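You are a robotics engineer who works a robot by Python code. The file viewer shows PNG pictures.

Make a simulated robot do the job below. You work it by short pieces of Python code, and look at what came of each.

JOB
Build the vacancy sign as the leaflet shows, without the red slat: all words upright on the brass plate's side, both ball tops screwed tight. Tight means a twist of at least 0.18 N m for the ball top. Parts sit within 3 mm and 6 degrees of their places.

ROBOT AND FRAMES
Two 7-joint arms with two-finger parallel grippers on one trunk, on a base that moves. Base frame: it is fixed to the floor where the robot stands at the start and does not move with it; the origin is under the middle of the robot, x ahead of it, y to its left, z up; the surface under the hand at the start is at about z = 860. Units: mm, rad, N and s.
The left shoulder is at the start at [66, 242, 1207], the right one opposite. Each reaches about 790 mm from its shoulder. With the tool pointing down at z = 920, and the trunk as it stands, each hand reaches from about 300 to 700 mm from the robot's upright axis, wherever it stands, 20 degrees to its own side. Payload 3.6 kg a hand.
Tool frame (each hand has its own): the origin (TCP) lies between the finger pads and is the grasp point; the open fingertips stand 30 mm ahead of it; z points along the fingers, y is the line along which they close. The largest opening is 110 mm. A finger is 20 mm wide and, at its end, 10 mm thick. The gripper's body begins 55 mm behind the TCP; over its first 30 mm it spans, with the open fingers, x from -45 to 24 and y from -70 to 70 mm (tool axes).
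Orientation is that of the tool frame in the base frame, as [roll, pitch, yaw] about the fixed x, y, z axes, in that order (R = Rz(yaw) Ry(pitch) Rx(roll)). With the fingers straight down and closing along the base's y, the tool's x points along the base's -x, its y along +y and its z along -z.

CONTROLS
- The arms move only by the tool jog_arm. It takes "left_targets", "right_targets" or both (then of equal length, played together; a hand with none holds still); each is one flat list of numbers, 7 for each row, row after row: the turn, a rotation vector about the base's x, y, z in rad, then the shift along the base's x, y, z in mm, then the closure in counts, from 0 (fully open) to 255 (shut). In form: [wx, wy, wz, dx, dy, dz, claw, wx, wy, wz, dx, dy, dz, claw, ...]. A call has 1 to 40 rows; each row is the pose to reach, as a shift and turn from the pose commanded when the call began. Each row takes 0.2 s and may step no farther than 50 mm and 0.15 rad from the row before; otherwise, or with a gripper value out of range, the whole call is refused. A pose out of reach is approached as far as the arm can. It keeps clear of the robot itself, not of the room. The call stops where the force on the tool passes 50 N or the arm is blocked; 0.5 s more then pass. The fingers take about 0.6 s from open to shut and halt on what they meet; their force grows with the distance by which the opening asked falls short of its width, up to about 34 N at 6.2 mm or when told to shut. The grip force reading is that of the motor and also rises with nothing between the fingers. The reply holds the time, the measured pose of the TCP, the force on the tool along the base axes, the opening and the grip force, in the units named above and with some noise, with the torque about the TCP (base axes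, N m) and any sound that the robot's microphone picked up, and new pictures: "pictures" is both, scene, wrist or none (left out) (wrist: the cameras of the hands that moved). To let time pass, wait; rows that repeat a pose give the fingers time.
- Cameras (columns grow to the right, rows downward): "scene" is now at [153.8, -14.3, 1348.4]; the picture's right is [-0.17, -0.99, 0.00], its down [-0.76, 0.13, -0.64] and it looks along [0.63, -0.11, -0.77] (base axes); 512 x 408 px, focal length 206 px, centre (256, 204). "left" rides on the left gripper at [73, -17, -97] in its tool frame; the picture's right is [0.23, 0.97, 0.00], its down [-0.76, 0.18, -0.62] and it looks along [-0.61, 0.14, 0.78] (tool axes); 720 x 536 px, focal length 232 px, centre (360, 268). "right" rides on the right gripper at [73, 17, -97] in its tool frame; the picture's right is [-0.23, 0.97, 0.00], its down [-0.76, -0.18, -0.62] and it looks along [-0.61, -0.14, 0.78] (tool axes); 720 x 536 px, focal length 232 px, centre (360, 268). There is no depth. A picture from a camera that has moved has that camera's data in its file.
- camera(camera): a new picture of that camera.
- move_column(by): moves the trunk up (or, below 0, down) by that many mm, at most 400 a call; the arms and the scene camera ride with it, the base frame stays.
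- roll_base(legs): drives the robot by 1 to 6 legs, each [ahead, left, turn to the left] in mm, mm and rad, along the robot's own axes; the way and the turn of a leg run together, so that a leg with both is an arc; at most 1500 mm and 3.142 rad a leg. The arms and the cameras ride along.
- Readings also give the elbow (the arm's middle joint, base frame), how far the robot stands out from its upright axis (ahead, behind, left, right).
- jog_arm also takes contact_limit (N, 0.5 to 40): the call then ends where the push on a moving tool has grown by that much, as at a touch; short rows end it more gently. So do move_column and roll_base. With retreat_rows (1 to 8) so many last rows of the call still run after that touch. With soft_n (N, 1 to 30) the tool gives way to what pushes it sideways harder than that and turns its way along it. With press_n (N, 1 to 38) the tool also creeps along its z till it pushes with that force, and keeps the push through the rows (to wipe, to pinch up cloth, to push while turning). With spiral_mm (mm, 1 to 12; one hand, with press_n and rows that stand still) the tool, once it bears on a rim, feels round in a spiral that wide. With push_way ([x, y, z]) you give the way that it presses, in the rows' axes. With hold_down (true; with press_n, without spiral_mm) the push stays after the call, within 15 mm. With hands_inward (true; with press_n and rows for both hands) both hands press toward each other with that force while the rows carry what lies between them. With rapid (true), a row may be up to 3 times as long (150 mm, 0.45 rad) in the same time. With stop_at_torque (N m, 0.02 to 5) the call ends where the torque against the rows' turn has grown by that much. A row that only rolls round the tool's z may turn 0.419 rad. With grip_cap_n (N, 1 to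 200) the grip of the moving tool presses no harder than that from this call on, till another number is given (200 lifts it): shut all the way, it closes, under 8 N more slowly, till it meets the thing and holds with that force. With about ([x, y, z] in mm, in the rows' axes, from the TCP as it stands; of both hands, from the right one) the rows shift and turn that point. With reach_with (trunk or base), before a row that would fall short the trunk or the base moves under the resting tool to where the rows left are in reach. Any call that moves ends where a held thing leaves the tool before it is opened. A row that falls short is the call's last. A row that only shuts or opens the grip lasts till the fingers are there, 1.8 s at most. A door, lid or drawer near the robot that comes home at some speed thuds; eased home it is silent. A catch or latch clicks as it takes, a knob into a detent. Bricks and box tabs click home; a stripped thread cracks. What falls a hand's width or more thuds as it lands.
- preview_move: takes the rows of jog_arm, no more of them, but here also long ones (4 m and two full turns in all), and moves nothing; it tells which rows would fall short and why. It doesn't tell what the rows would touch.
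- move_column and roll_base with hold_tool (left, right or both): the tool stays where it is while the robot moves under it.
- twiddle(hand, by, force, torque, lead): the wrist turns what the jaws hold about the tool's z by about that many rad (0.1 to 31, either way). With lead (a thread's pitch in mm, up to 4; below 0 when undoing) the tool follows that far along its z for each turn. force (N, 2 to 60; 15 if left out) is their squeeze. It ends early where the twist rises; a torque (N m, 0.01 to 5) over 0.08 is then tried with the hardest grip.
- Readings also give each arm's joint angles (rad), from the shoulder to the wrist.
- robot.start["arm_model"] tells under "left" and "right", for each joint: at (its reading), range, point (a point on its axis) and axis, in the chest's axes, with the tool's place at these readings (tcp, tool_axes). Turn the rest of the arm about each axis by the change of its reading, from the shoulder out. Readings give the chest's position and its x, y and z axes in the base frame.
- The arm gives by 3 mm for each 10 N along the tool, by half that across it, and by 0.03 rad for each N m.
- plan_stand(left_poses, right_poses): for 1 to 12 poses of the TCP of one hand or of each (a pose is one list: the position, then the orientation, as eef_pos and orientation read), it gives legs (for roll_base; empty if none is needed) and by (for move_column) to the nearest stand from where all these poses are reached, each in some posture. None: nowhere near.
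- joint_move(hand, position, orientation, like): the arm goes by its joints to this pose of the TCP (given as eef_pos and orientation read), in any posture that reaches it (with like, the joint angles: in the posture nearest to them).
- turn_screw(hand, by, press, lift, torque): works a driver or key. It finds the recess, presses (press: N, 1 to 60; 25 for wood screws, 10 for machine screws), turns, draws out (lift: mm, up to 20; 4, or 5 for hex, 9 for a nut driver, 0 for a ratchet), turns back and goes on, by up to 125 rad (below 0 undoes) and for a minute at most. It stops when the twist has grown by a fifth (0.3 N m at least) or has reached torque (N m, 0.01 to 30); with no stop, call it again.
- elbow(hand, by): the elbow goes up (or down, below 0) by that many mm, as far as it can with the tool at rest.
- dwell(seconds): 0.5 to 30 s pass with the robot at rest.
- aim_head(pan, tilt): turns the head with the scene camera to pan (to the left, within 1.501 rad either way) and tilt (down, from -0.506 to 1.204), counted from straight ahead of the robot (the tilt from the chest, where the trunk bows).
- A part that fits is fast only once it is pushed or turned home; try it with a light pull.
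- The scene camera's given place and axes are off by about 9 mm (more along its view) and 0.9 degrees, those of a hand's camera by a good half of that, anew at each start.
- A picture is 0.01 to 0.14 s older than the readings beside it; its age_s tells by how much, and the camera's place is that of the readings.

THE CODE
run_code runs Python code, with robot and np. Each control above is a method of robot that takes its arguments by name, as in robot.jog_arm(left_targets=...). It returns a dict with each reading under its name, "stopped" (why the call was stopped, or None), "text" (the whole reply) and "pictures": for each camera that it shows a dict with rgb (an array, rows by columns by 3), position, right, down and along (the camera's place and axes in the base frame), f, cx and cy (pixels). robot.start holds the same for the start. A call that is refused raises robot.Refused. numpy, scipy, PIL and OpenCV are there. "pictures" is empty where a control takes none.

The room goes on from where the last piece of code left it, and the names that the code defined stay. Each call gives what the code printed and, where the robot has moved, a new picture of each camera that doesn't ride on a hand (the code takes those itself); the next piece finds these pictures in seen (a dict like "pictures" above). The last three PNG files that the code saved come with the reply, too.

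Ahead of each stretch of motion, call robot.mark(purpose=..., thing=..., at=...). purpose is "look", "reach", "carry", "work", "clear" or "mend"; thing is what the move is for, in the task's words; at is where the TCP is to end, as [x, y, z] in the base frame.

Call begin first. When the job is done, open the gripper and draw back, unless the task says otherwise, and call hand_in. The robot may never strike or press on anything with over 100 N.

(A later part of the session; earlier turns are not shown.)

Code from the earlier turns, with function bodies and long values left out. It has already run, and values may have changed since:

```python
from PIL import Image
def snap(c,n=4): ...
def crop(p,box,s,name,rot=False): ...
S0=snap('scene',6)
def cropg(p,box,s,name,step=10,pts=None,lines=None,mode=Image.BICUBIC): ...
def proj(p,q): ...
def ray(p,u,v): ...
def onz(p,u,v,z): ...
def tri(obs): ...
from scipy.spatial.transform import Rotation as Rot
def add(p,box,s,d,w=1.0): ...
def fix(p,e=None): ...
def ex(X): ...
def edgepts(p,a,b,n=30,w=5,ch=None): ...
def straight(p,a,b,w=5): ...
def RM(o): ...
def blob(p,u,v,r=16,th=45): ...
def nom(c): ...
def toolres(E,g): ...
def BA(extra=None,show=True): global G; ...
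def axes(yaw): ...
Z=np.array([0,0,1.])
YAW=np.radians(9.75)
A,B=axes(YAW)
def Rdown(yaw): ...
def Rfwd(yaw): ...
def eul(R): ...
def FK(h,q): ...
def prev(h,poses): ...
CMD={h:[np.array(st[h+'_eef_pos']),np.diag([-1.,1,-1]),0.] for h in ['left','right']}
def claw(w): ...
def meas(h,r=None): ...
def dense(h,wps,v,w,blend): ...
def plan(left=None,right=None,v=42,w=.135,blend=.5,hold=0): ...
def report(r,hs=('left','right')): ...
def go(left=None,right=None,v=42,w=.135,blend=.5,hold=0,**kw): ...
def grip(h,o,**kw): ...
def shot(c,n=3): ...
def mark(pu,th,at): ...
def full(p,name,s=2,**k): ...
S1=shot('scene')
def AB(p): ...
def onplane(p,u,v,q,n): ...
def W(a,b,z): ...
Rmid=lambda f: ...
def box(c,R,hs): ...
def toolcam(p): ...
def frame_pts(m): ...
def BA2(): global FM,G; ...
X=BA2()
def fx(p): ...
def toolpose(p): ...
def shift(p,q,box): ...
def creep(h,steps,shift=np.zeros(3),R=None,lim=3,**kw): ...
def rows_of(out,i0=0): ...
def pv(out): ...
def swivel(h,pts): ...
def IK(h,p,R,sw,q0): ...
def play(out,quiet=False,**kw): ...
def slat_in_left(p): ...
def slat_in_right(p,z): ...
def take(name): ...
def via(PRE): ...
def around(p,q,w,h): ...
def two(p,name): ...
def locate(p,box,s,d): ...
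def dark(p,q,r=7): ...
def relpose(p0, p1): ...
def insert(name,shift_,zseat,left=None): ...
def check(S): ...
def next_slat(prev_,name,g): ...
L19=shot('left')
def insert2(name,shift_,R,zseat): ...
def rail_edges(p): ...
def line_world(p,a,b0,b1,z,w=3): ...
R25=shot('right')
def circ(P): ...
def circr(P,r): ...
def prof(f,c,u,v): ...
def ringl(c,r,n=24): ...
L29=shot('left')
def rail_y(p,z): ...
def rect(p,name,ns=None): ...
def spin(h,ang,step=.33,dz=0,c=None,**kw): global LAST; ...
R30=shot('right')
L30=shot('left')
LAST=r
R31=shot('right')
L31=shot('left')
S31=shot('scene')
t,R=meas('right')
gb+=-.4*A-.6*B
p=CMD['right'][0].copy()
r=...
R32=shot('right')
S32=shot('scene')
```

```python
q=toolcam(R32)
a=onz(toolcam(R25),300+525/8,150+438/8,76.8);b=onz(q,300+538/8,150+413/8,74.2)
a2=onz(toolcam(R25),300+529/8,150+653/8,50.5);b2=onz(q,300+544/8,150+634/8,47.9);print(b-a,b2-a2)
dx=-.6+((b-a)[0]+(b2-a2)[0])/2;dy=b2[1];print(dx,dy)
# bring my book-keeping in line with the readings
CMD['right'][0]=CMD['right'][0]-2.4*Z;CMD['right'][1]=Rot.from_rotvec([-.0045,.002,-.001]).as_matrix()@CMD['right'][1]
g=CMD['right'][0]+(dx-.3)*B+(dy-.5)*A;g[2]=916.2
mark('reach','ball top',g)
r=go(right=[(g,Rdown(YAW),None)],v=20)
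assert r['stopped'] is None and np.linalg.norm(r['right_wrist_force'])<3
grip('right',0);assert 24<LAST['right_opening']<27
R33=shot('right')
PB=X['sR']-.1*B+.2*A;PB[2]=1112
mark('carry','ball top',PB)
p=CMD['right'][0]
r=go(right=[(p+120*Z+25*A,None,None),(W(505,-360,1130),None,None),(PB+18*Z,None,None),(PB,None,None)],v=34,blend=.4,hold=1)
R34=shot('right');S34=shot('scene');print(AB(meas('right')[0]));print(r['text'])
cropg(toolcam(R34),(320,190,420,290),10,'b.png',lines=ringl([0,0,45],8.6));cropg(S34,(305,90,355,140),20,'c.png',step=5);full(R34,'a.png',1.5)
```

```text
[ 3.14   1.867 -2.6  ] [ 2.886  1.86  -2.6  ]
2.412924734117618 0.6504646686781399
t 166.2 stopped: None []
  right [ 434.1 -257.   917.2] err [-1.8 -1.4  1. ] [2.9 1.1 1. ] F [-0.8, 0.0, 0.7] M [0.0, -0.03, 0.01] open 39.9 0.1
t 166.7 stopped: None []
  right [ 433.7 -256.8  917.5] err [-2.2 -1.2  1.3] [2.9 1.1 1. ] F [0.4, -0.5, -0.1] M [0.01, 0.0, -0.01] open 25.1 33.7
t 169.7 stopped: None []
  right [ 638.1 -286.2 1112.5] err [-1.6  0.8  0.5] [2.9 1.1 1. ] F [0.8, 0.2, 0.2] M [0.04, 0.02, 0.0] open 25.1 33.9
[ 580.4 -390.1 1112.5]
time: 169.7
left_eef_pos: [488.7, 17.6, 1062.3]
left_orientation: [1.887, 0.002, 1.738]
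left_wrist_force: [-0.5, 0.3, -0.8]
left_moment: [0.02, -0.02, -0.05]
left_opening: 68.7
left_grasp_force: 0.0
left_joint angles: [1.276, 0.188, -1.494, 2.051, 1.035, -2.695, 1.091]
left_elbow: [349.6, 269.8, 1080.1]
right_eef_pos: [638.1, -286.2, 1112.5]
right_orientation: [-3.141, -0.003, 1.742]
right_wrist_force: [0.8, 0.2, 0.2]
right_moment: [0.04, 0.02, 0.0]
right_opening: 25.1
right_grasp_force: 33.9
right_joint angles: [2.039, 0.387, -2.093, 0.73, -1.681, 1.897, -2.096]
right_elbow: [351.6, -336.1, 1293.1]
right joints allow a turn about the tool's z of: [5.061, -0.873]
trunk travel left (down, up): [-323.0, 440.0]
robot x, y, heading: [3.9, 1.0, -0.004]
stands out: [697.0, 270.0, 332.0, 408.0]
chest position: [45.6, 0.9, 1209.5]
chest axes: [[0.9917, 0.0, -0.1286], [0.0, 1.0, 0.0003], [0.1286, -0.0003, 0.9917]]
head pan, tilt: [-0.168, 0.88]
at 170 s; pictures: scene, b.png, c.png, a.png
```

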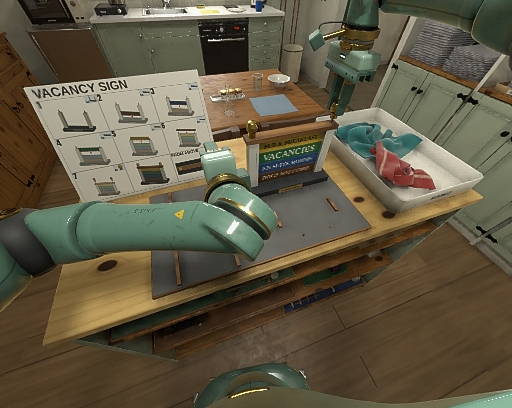

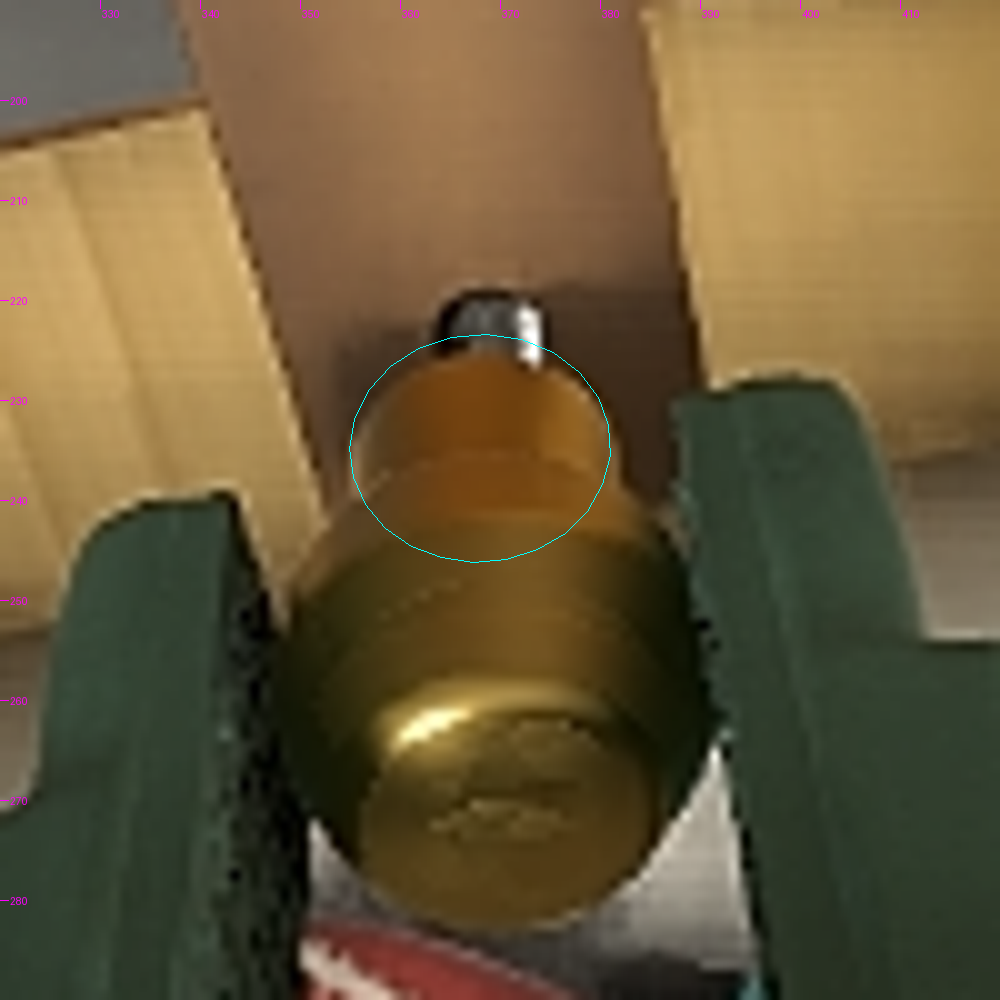

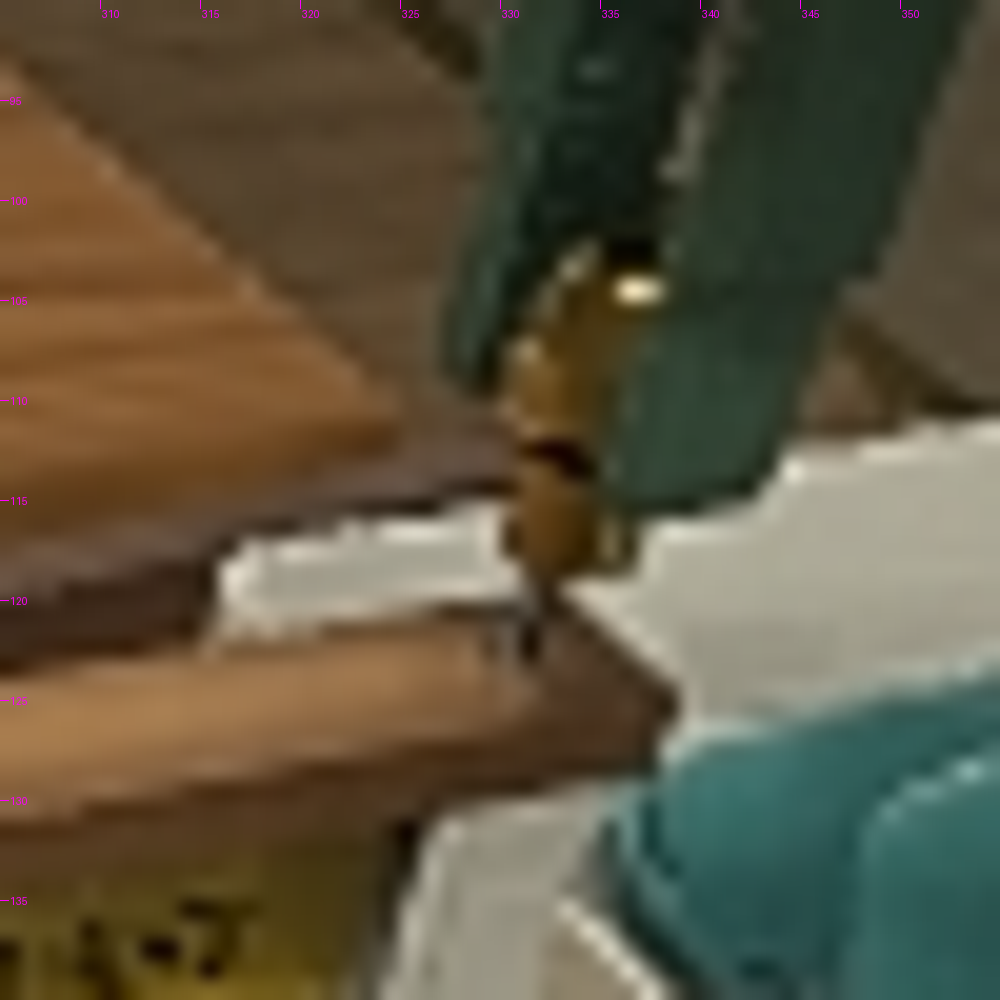

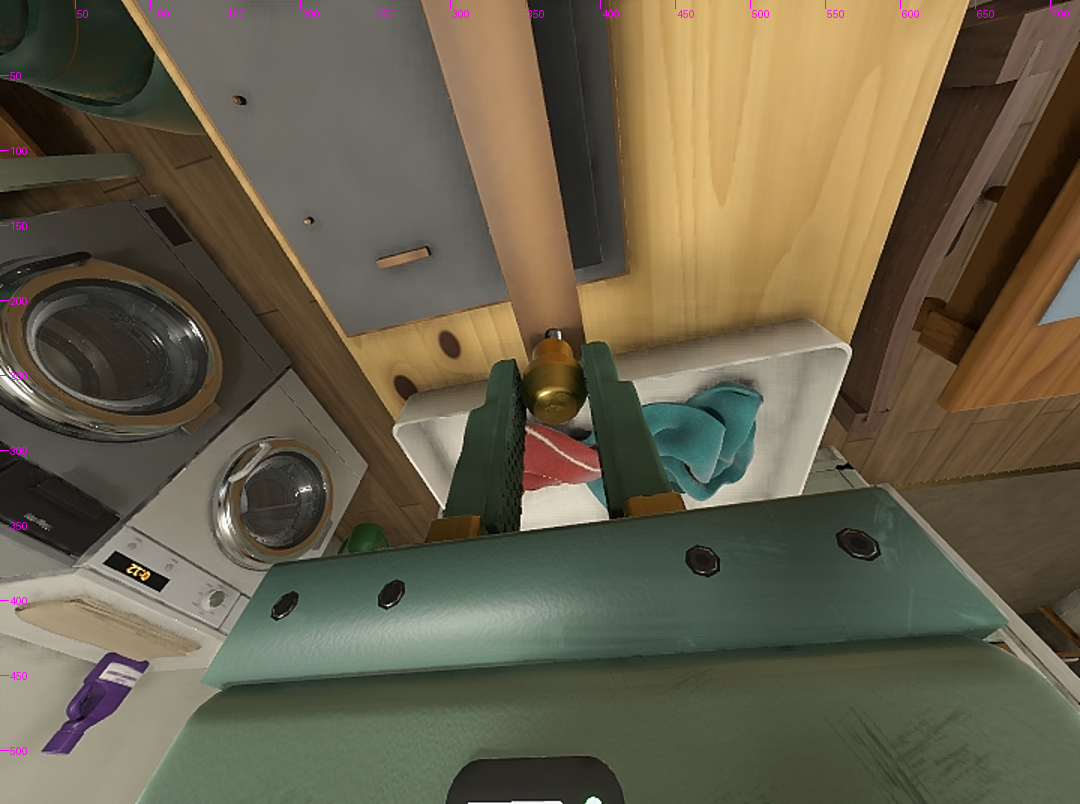

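```python
q=toolcam(R34)
P=np.array([onz(q,320+x/10,190+y/10,46) for x,y in [(355,460),(390,392),(488,357),(578,388),(616,458)]]);cb=circr(P,8.55);print('collar',circ(P),cb)
print('top shift',onz(q,320+503/10,190+935/10,8)-onz(q,320+497/10,190+915/10,7))
z=60.8;hr=onz(q,320+492/10,190+287/10,z);sd=onz(q,320+494/10,190+332/10,z);print(hr,sd,rail_y(R34,z))
sh=(sd[0]-cb[0])*B+(sd[1]-cb[1])*A;print(AB(sh))
assert np.linalg.norm(sh)<4
r=creep('right',[.3,1,1,1,1,1,1,1,1,1,1],shift=sh,lim=3)
R35=shot('right');S35=shot('scene');print(AB(meas('right')[0]),rail_y(R35,meas('right')[0][2]-1051.7))
cropg(toolcam(R35),(320,190,420,290),10,'b.png');cropg(S35,(305,90,355,140),20,'c.png',step=5)
```

```text
collar [-2.312 -0.139  8.78 ] [-2.023 -0.077]
top shift [-2.406 -0.131  1.   ]
[ 3.754  2.018 60.8  ] [ 0.308  1.438 60.8  ] ([np.float64(-14.070292446204526), np.float64(15.627992973270928)], np.float64(0.7788502635332009))
[1.5 2.3 0. ]
t 172.6 stopped: stopped in row 11 (right hand): the force on the tool changed by as much as was asked; the commanded pose now lies on the row's line, as far along as the tool got []
  right [ 640.2 -285.6 1102.7] err [-0.6 -1.2  0. ] [ 3.2 -1.1  1. ] F [0.5, 0.0, -0.5] M [0.02, -0.05, 0.02] open 25.1 33.5
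[ 582.6 -389.9 1102.7] ([np.float64(-15.875170658110582), np.float64(13.97018918288822)], np.float64(-0.9524907376111811))
at 173 s; pictures: scene, b.png, c.png
```

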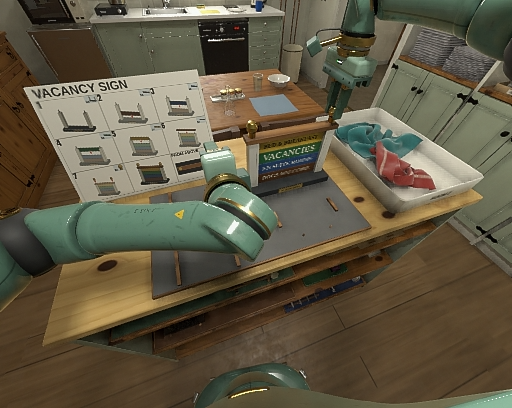

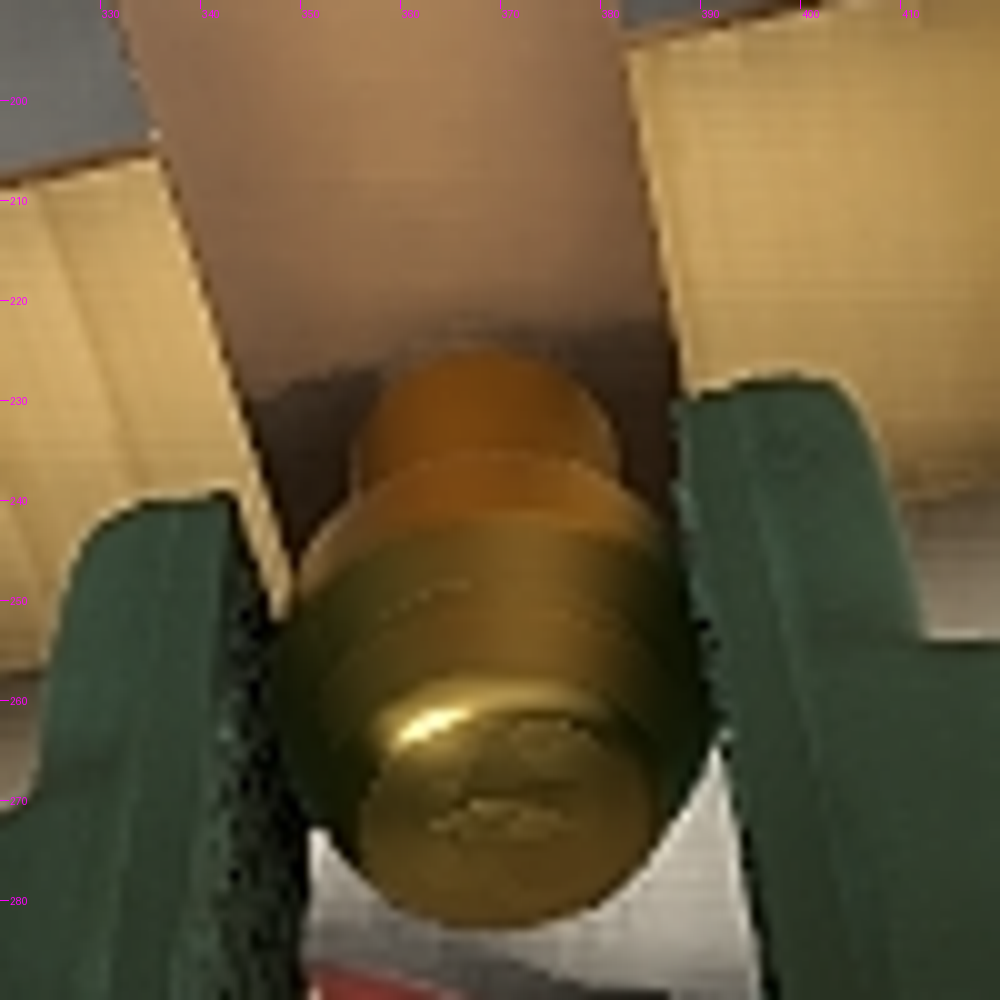

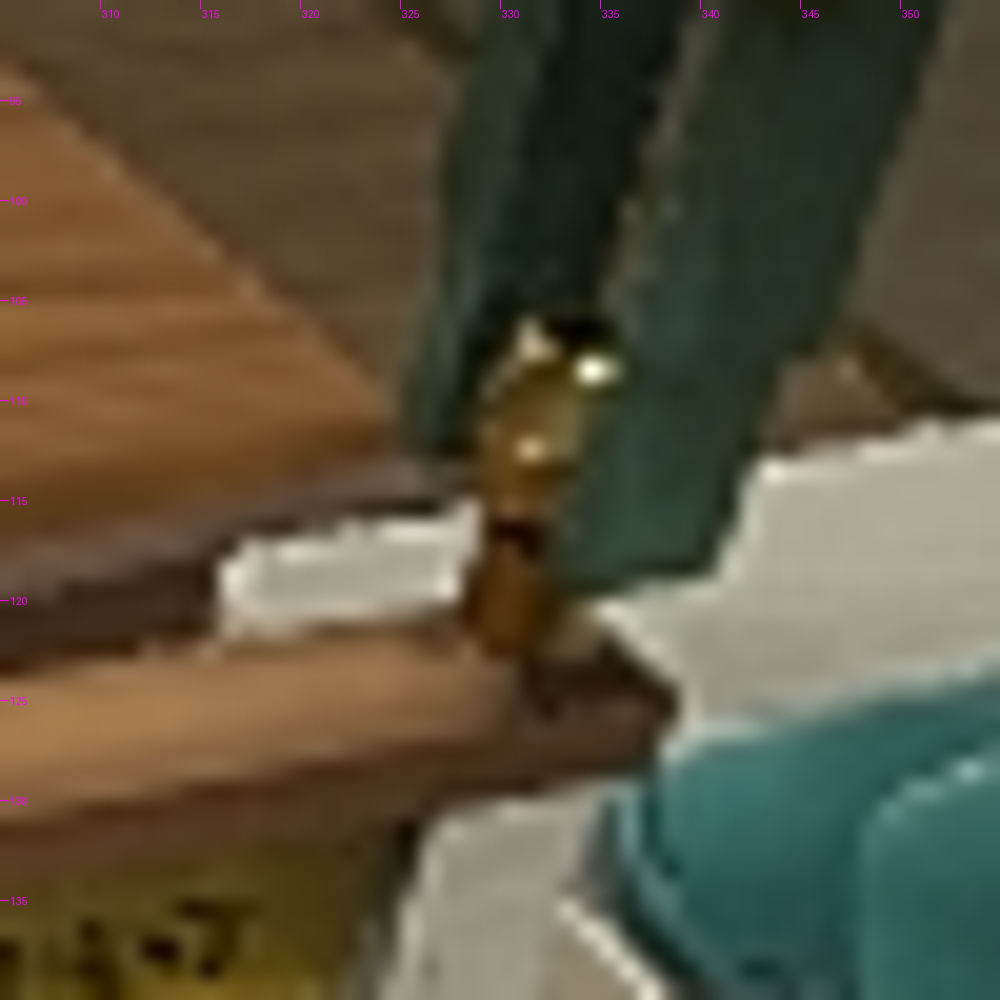

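```python
off=-2.1*B
AXR=CMD['right'][0]+off
mark('work','ball top',AXR-4*Z)
r=spin('right',4.0,press_n=4,stop_at_torque=.15,about=[float(x) for x in off]);print(r['text'])
CMD['right'][0]=AXR-Rot.from_rotvec(-Z*4.0).as_matrix()@off
R36=shot('right');S36=shot('scene');check(S36);print(AB(CMD['right'][0]),AB(meas('right')[0]))
cropg(toolcam(R36),(320,190,420,290),10,'b.png',lines=ringl([-2.1,0,46],8.6));cropg(S36,(305,90,355,140),20,'c.png',step=5)
```

```text
t 175.6 stopped: None []
  right [ 638.7 -287.3 1102.4] err [-2.1 -2.9 -0.3] [-1.6 -2.   5. ] F [1.8, 0.4, 5.5] M [0.02, 0.0, 0.02] open 25.1 34.4
time: 175.6
left_eef_pos: [488.5, 18.2, 1062.4]
left_orientation: [1.887, 0.002, 1.738]
left_wrist_force: [0.0, 0.8, -0.8]
left_moment: [0.0, 0.02, -0.02]
left_opening: 68.7
left_grasp_force: 0.0
left_joint angles: [1.276, 0.188, -1.494, 2.051, 1.035, -2.695, 1.093]
left_elbow: [349.6, 269.8, 1080.1]
right_eef_pos: [638.7, -287.3, 1102.4]
right_orientation: [-3.139, 0.0, -2.254]
right_wrist_force: [1.8, 0.4, 5.5]
right_moment: [0.02, 0.0, 0.02]
right_opening: 25.1
right_grasp_force: 34.4
right_joint angles: [1.983, 0.41, -1.967, 0.742, -1.817, 1.923, 1.915]
right_elbow: [354.9, -344.8, 1277.6]
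right joints allow a turn about the tool's z of: [1.047, -4.887]
trunk travel left (down, up): [-323.0, 441.0]
robot x, y, heading: [3.9, 1.0, -0.004]
stands out: [697.0, 270.0, 333.0, 412.0]
chest position: [45.3, 1.4, 1209.6]
chest axes: [[0.9917, 0.0, -0.1283], [0.0, 1.0, -0.0002], [0.1283, 0.0002, 0.9917]]
head pan, tilt: [-0.168, 0.88]
(array([-2.62, -0.71]), 0.524) (array([13.68, -5.52]), 0.359) (array([-0.14,  0.01]), 0.979) (array([-0.23,  0.08]), 0.905) 
[ 581.8 -392.3 1102.7] [ 580.8 -391.3 1102.4]
at 176 s; pictures: scene, b.png, c.png
```

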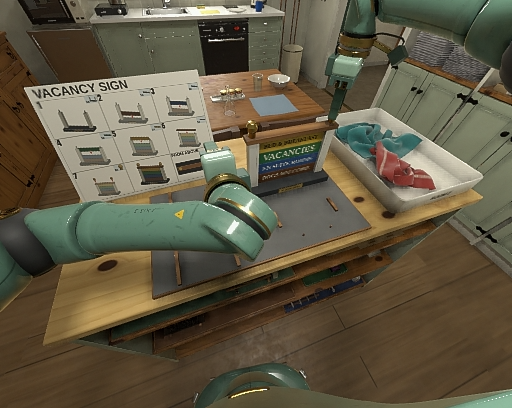

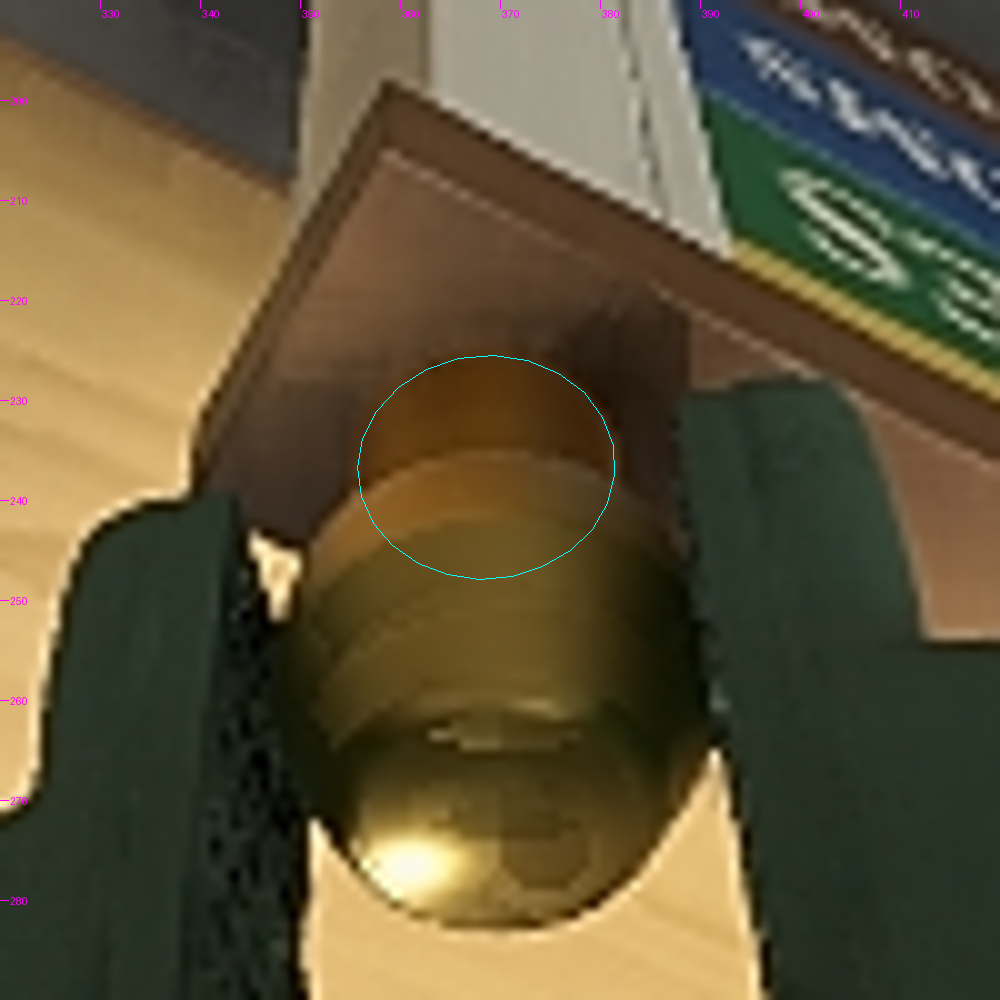

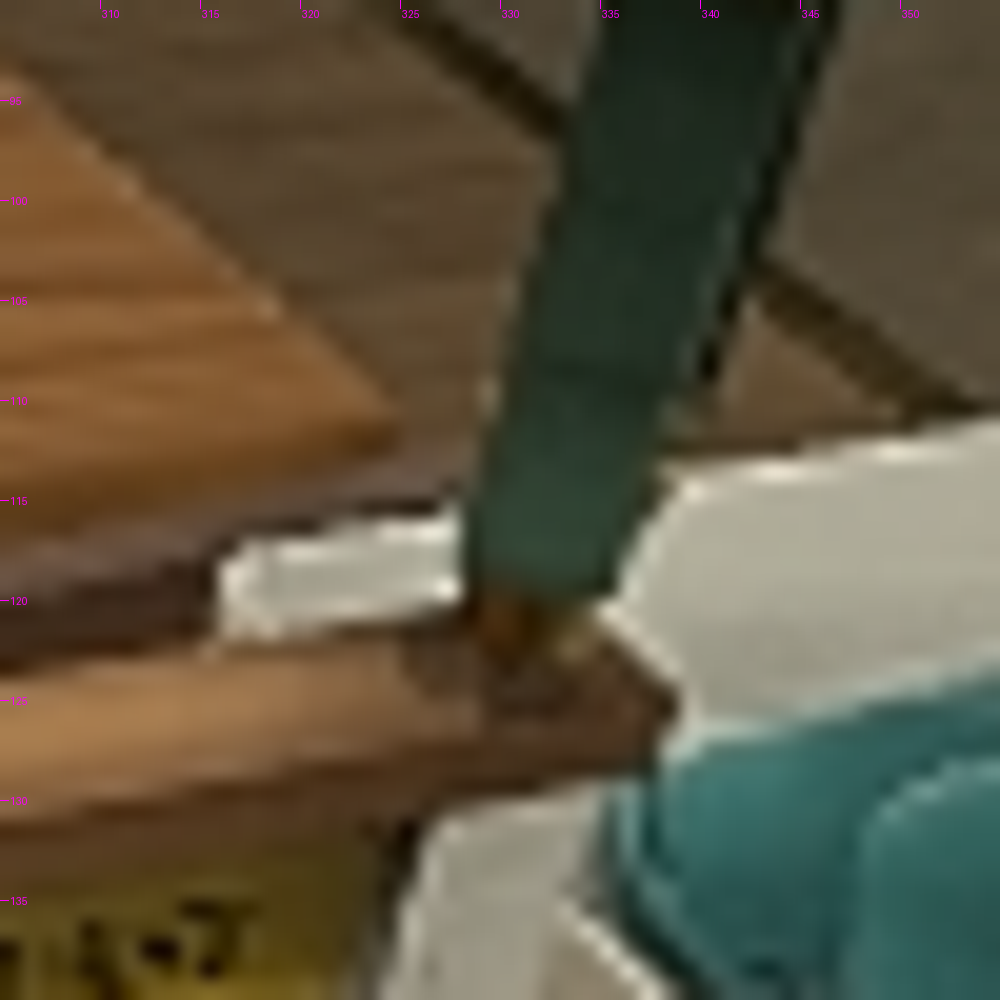

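```python
grip('right',35)
d=AXR-CMD['right'][0]+[.3,0,-.5];rows=[]
for f_ in [.08,.22,.38,.54,.7,.86,1]: rows+=[0,0,2.4*f_]+list(d*min(1,f_*2))+[claw(35)]
rows=[float(x) for x in rows];assert 'fall short' not in robot.preview_move(right_targets=rows)['text']
r=robot.jog_arm(right_targets=rows);LAST=r
CMD['right']=[CMD['right'][0]+d,Rot.from_rotvec(Z*2.4).as_matrix()@CMD['right'][1],claw(35)];report(r,['right'])
R37=shot('right')
cropg(toolcam(R37),(320,190,420,290),8,'a.png',lines=ringl([0,0,45],8.6))
assert r['stopped'] is None
r=robot.twiddle(hand='right',by=30,force=15,torque=.26,lead=1.0);LAST=r;print(r['text'])
R38=shot('right');S38=shot('scene');check(S38)
cropg(toolcam(R38),(320,190,420,290),8,'b.png');cropg(S38,(230,90,350,200),8,'c.png')
```

```text
t 177.0 stopped: None []
  right [ 639.2 -287.5 1102.3] err [-0.7  0.6 -0.4] [-2.7  3.  -1. ] F [-1.3, 0.0, -0.4] M [0.02, 0.01, -0.01] open 34.8 0.1
t 178.9 stopped: None []
  right [ 639.7 -286.9 1099.9] err [-1.8 -0.4 -2.3] [0. 4. 7.] F [-0.2, 0.7, 1.0] M [0.01, 0.02, 0.01] open 34.8 0.2
time: 235.5
left_eef_pos: [488.6, 17.9, 1062.4]
left_orientation: [1.887, 0.002, 1.738]
left_wrist_force: [1.1, 0.1, 0.0]
left_mean force: [-0.19, -0.12, -0.13]
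left_moment: [0.03, -0.01, 0.0]
left_opening: 68.7
left_grasp_force: 0.0
left_joint angles: [1.276, 0.188, -1.494, 2.051, 1.035, -2.695, 1.093]
left_elbow: [349.6, 269.8, 1080.1]
right_eef_pos: [639.9, -285.6, 1098.6]
right_orientation: [3.135, -0.002, -1.219]
right_wrist_force: [0.1, 0.3, -0.7]
right_mean force: [0.51, 0.01, -0.26]
right_moment: [0.01, 0.01, 0.03]
right_opening: 40.0
right_grasp_force: 0.1
right_joint angles: [1.972, 0.401, -1.962, 0.726, -1.82, 1.929, 0.869]
right_elbow: [354.5, -339.3, 1274.3]
trunk travel left (down, up): [-323.0, 441.0]
robot x, y, heading: [3.9, 1.0, -0.004]
stands out: [701.0, 270.0, 333.0, 409.0]
chest position: [45.5, 1.1, 1209.5]
chest axes: [[0.9917, 0.0, -0.1285], [0.0, 1.0, 0.0001], [0.1285, -0.0001, 0.9917]]
head pan, tilt: [-0.168, 0.88]
fingers rolled: 21.136
strokes: 10
stopped: the twist at the wrist rose to the torque asked for
(array([-2.7 , -0.74]), 0.535) -- (array([-0.15, -0.05]), 0.98) (array([-0.23,  0.06]), 0.908)
at 236 s; pictures: scene, a.png, b.png, c.png
```

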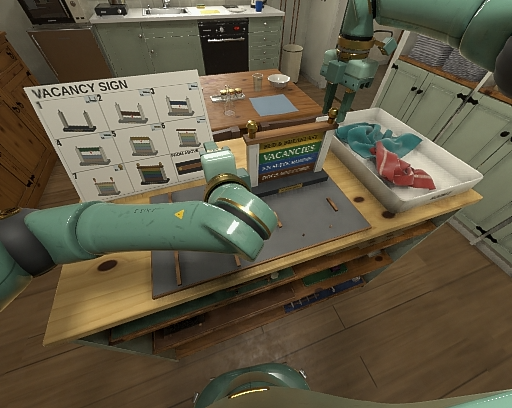

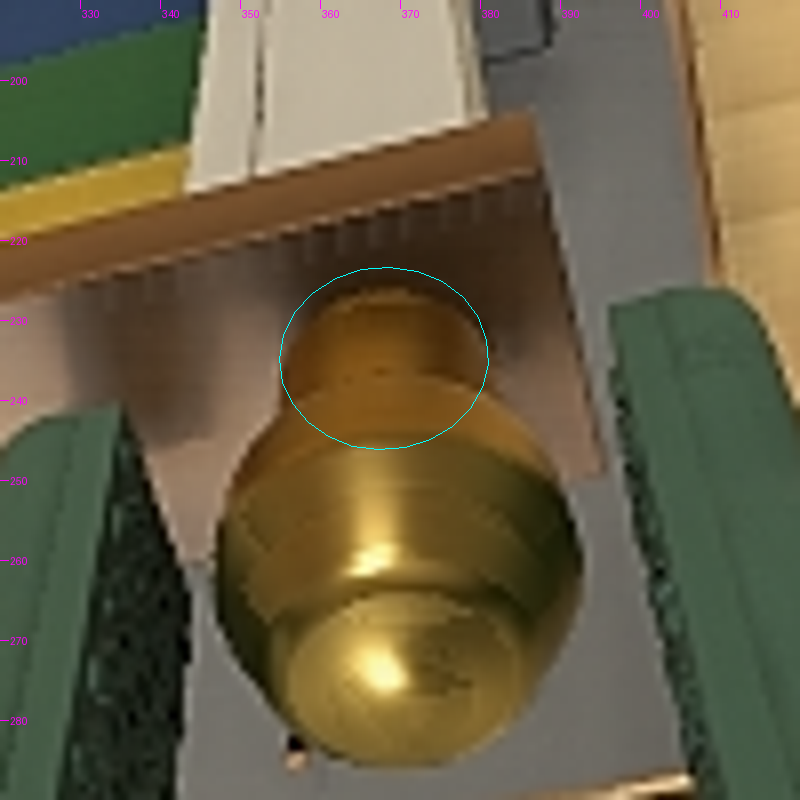

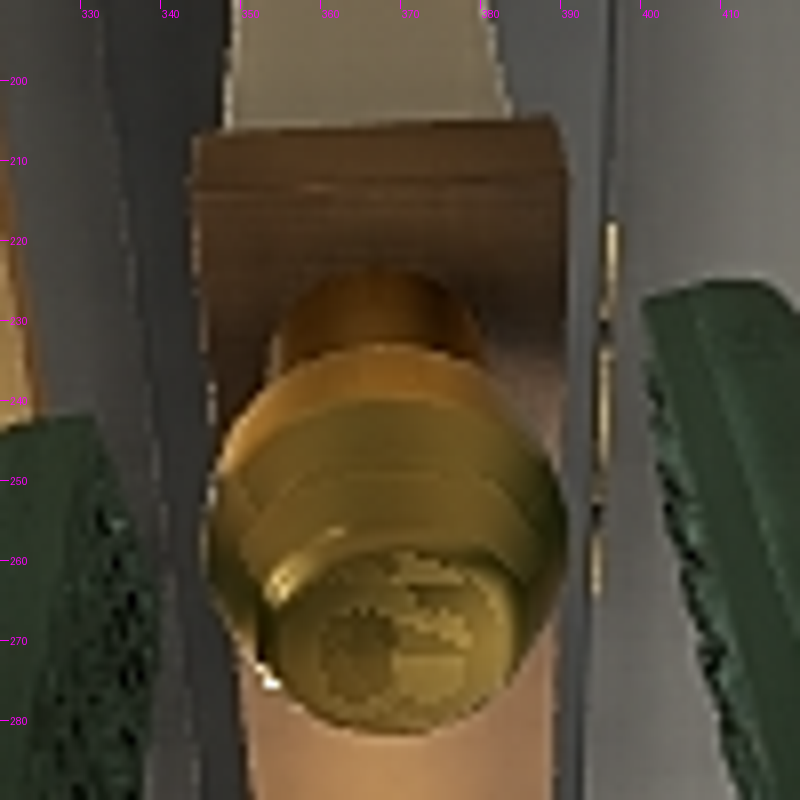

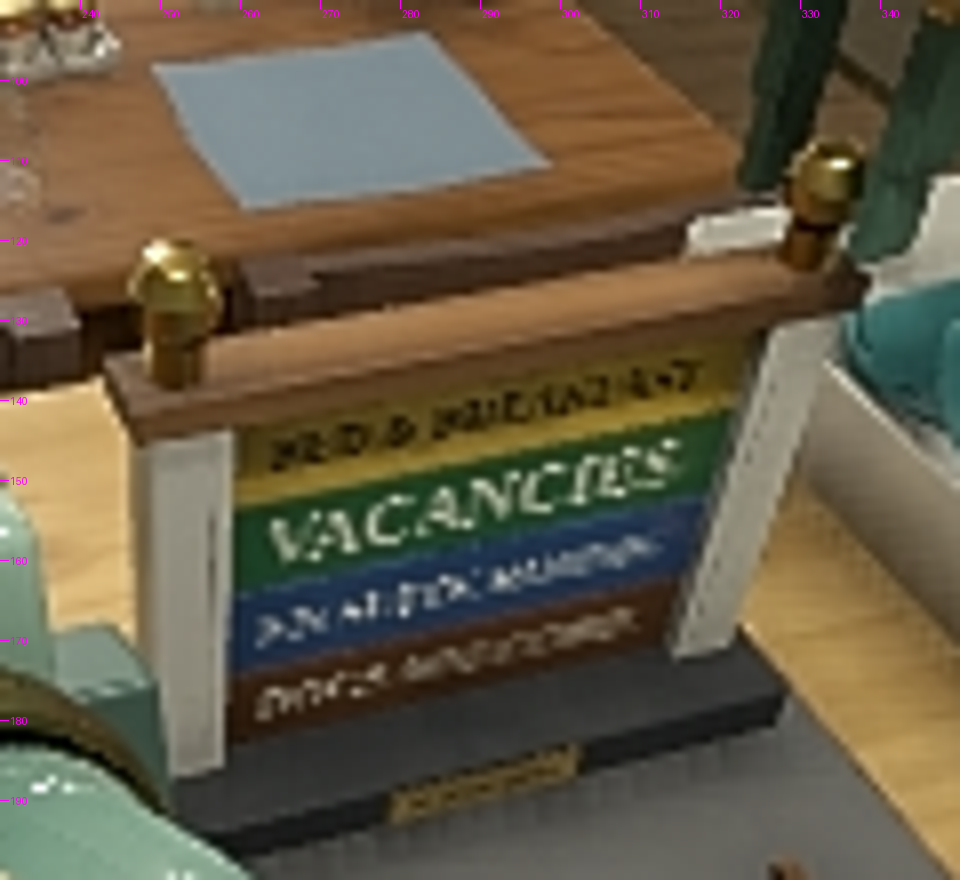

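```python
print('ball R',[AB(x) if i==0 else x for i,x in enumerate(tri([(fix(S38),230+827/8,90+183/8),(fix(R38),320+386/8,190+540/8)]))],'ball L',AB(tri([(fix(S31),230+175/8,90+292/8),(fix(R31),320+396/8,190+522/8)])[0]))
t,R=meas('right');CMD['right']=[t,R,claw(40)]
end=W(490,-400,1200)
mark('clear','vacancy sign',end)
r=go(right=[(t+55*Z,None,50),(end,None,100)],left=[(W(485,130,1130),Rmid(.8),100)],blend=.35)
S39=shot('scene',6);check(S39)
print('red slat',shift(S1,S39,(165,208,236,238)),'tray',shift(S0,S39,(385,180,470,215)),'leaflet',shift(S0,S39,(170,85,215,130)))
full(S39,'a.png');cropg(S39,(230,90,350,205),10,'b.png')
```

```text
ball R [array([ 582.3, -391.4, 1078.1]), [array([0.2, 0.2]), array([-0.8,  0.8])]] ball L [ 580.9 -174.2 1079.6]
Traceback (most recent call last):
  File "code64", line 6, in <module>
    r=go(right=[(t+55*Z,None,50),(end,None,100)],left=[(W(485,130,1130),Rmid(.8),100)],blend=.35)
  File "code10", line 55, in go
    def go(left=None,right=None,v=42,w=.135,blend=.5,hold=0,**kw): return play(plan(left,right,v,w,blend,hold),**kw)
                                                                          ~~~~^^^^^^^^^^^^^^^^^^^^^^^^^^^^^^^^^^^^^^
  File "code32", line 10, in play
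    if 'fall short' in t: raise Exception(t)
                          ^^^^^^^^^^^^^^^^^^
Exception: left hand would fall short: row 6, 7 (row 6: joint 4 at its end (1 is at the shoulder); short by 28.0 mm and 0.0 rad; the last pose is in reach with the trunk moved by 50.0 mm; with reach_with the robot looks for a place from which the rows are in reach)
at 236 s; pictures: scene
```

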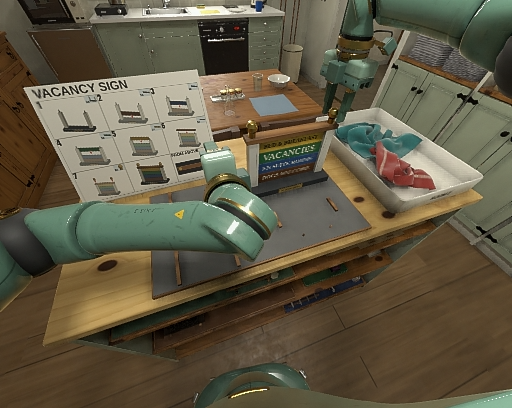

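```python
r=go(right=[(t+55*Z,None,50),(end,None,100)],left=[(W(490,50,1075),Rmid(.8),100)],blend=.35)
S39=shot('scene',6)
full(S39,'a.png');cropg(S39,(230,90,350,205),10,'b.png')
L39=shot('left');full(L39,'c.png',1.5,pts=[X[k] for k in ['dFL','dFR','dNL','dNR','bNL','bFL']])
check(S39)
print('tray',shift(S0,S39,(385,180,470,215)),'leaflet',shift(S0,S39,(170,85,215,130)))
```

```text
t 237.3 stopped: None []
  left [ 474.6  131.9 1076.7] err [ 0.1 -0.4  1.7] [-5.4  2.2 -3. ] F [1.2, -0.1, 0.0] M [-0.02, 0.03, 0.0] open 100.7 0.1
  right [ 550.7 -312.8 1199.6] err [ 0.  -1.6 -0.4] [0.5 4.4 8. ] F [-1.0, 0.4, -0.2] M [0.0, 0.01, -0.02] open 99.8 0.1
(array([-2.6 , -0.88]), 0.533) (array([13.27, -5.45]), 0.345) (array([-0.1 ,  0.01]), 0.974) (array([-0.26,  0.06]), 0.965) 
tray (array([-0.41,  0.55]), 0.852) leaflet (array([0.  , 0.08]), 0.992)
at 237 s; pictures: scene, a.png, b.png, c.png
```

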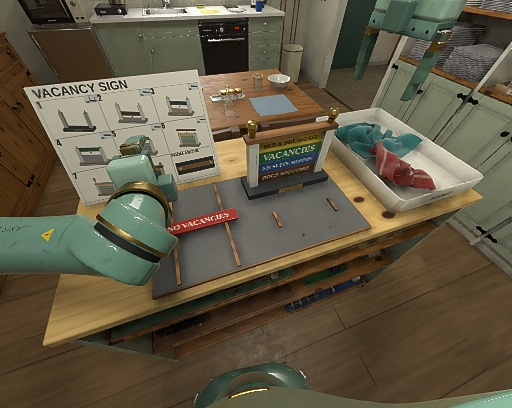

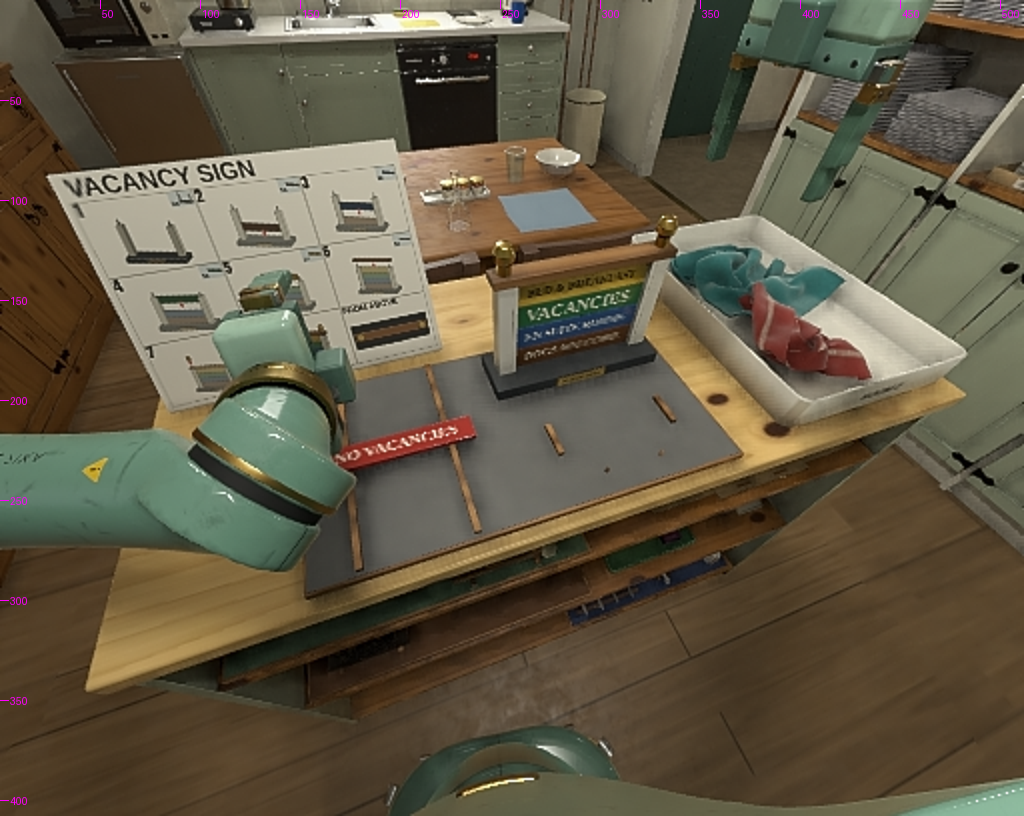

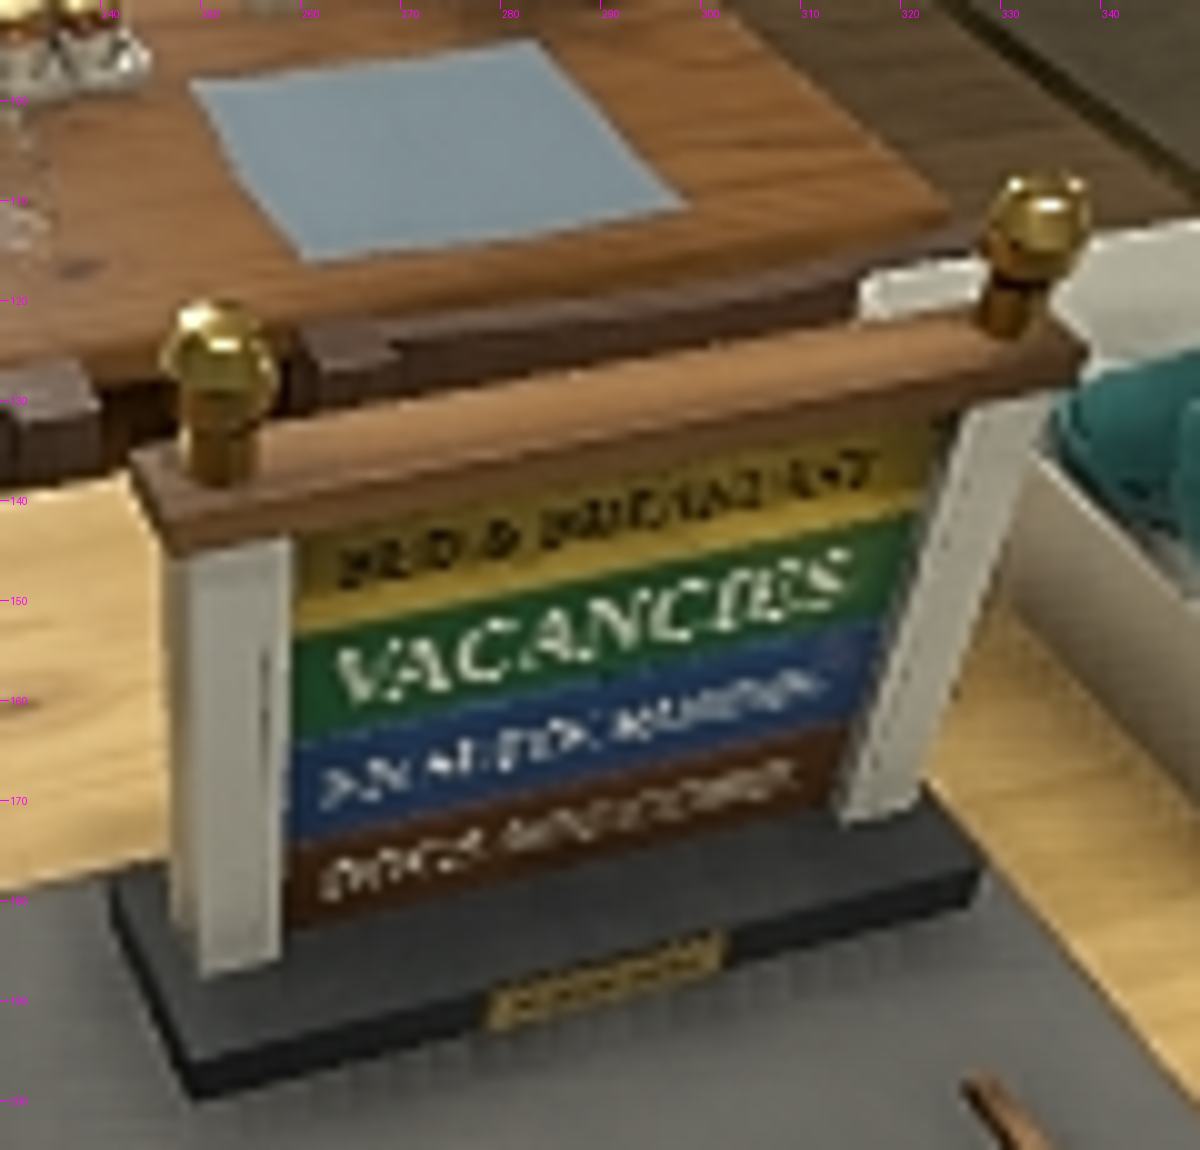

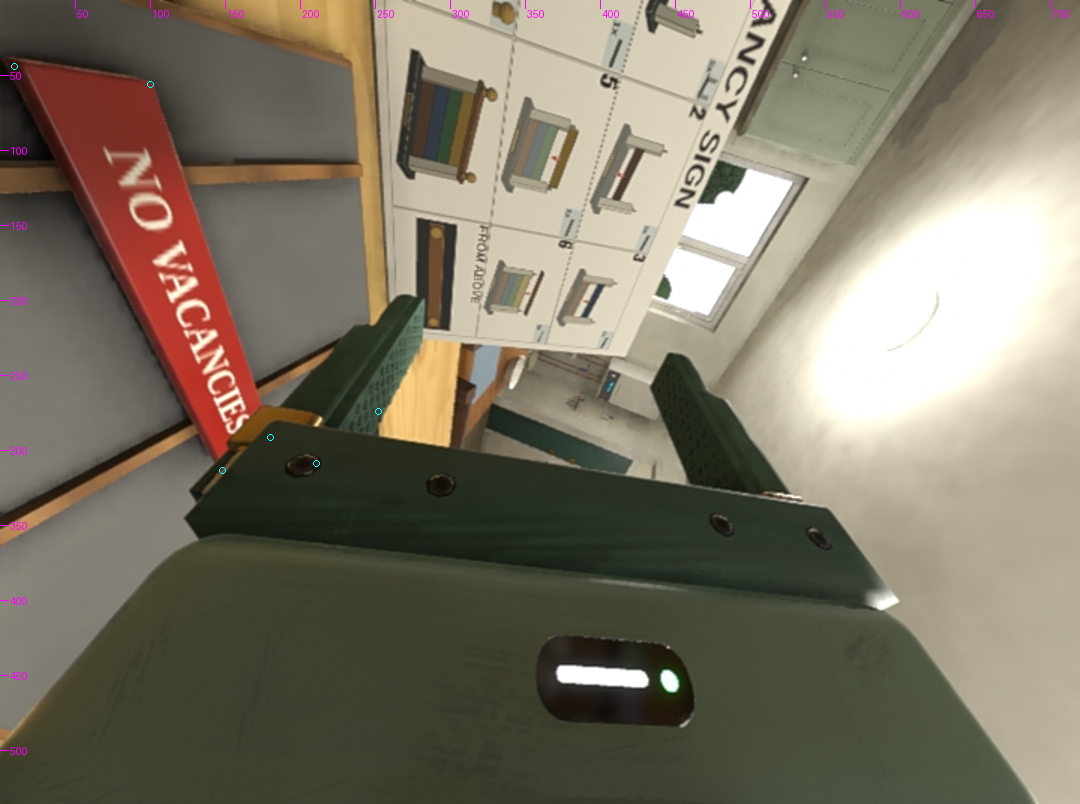

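Request:
hand_in()

```text
Handed in.
```

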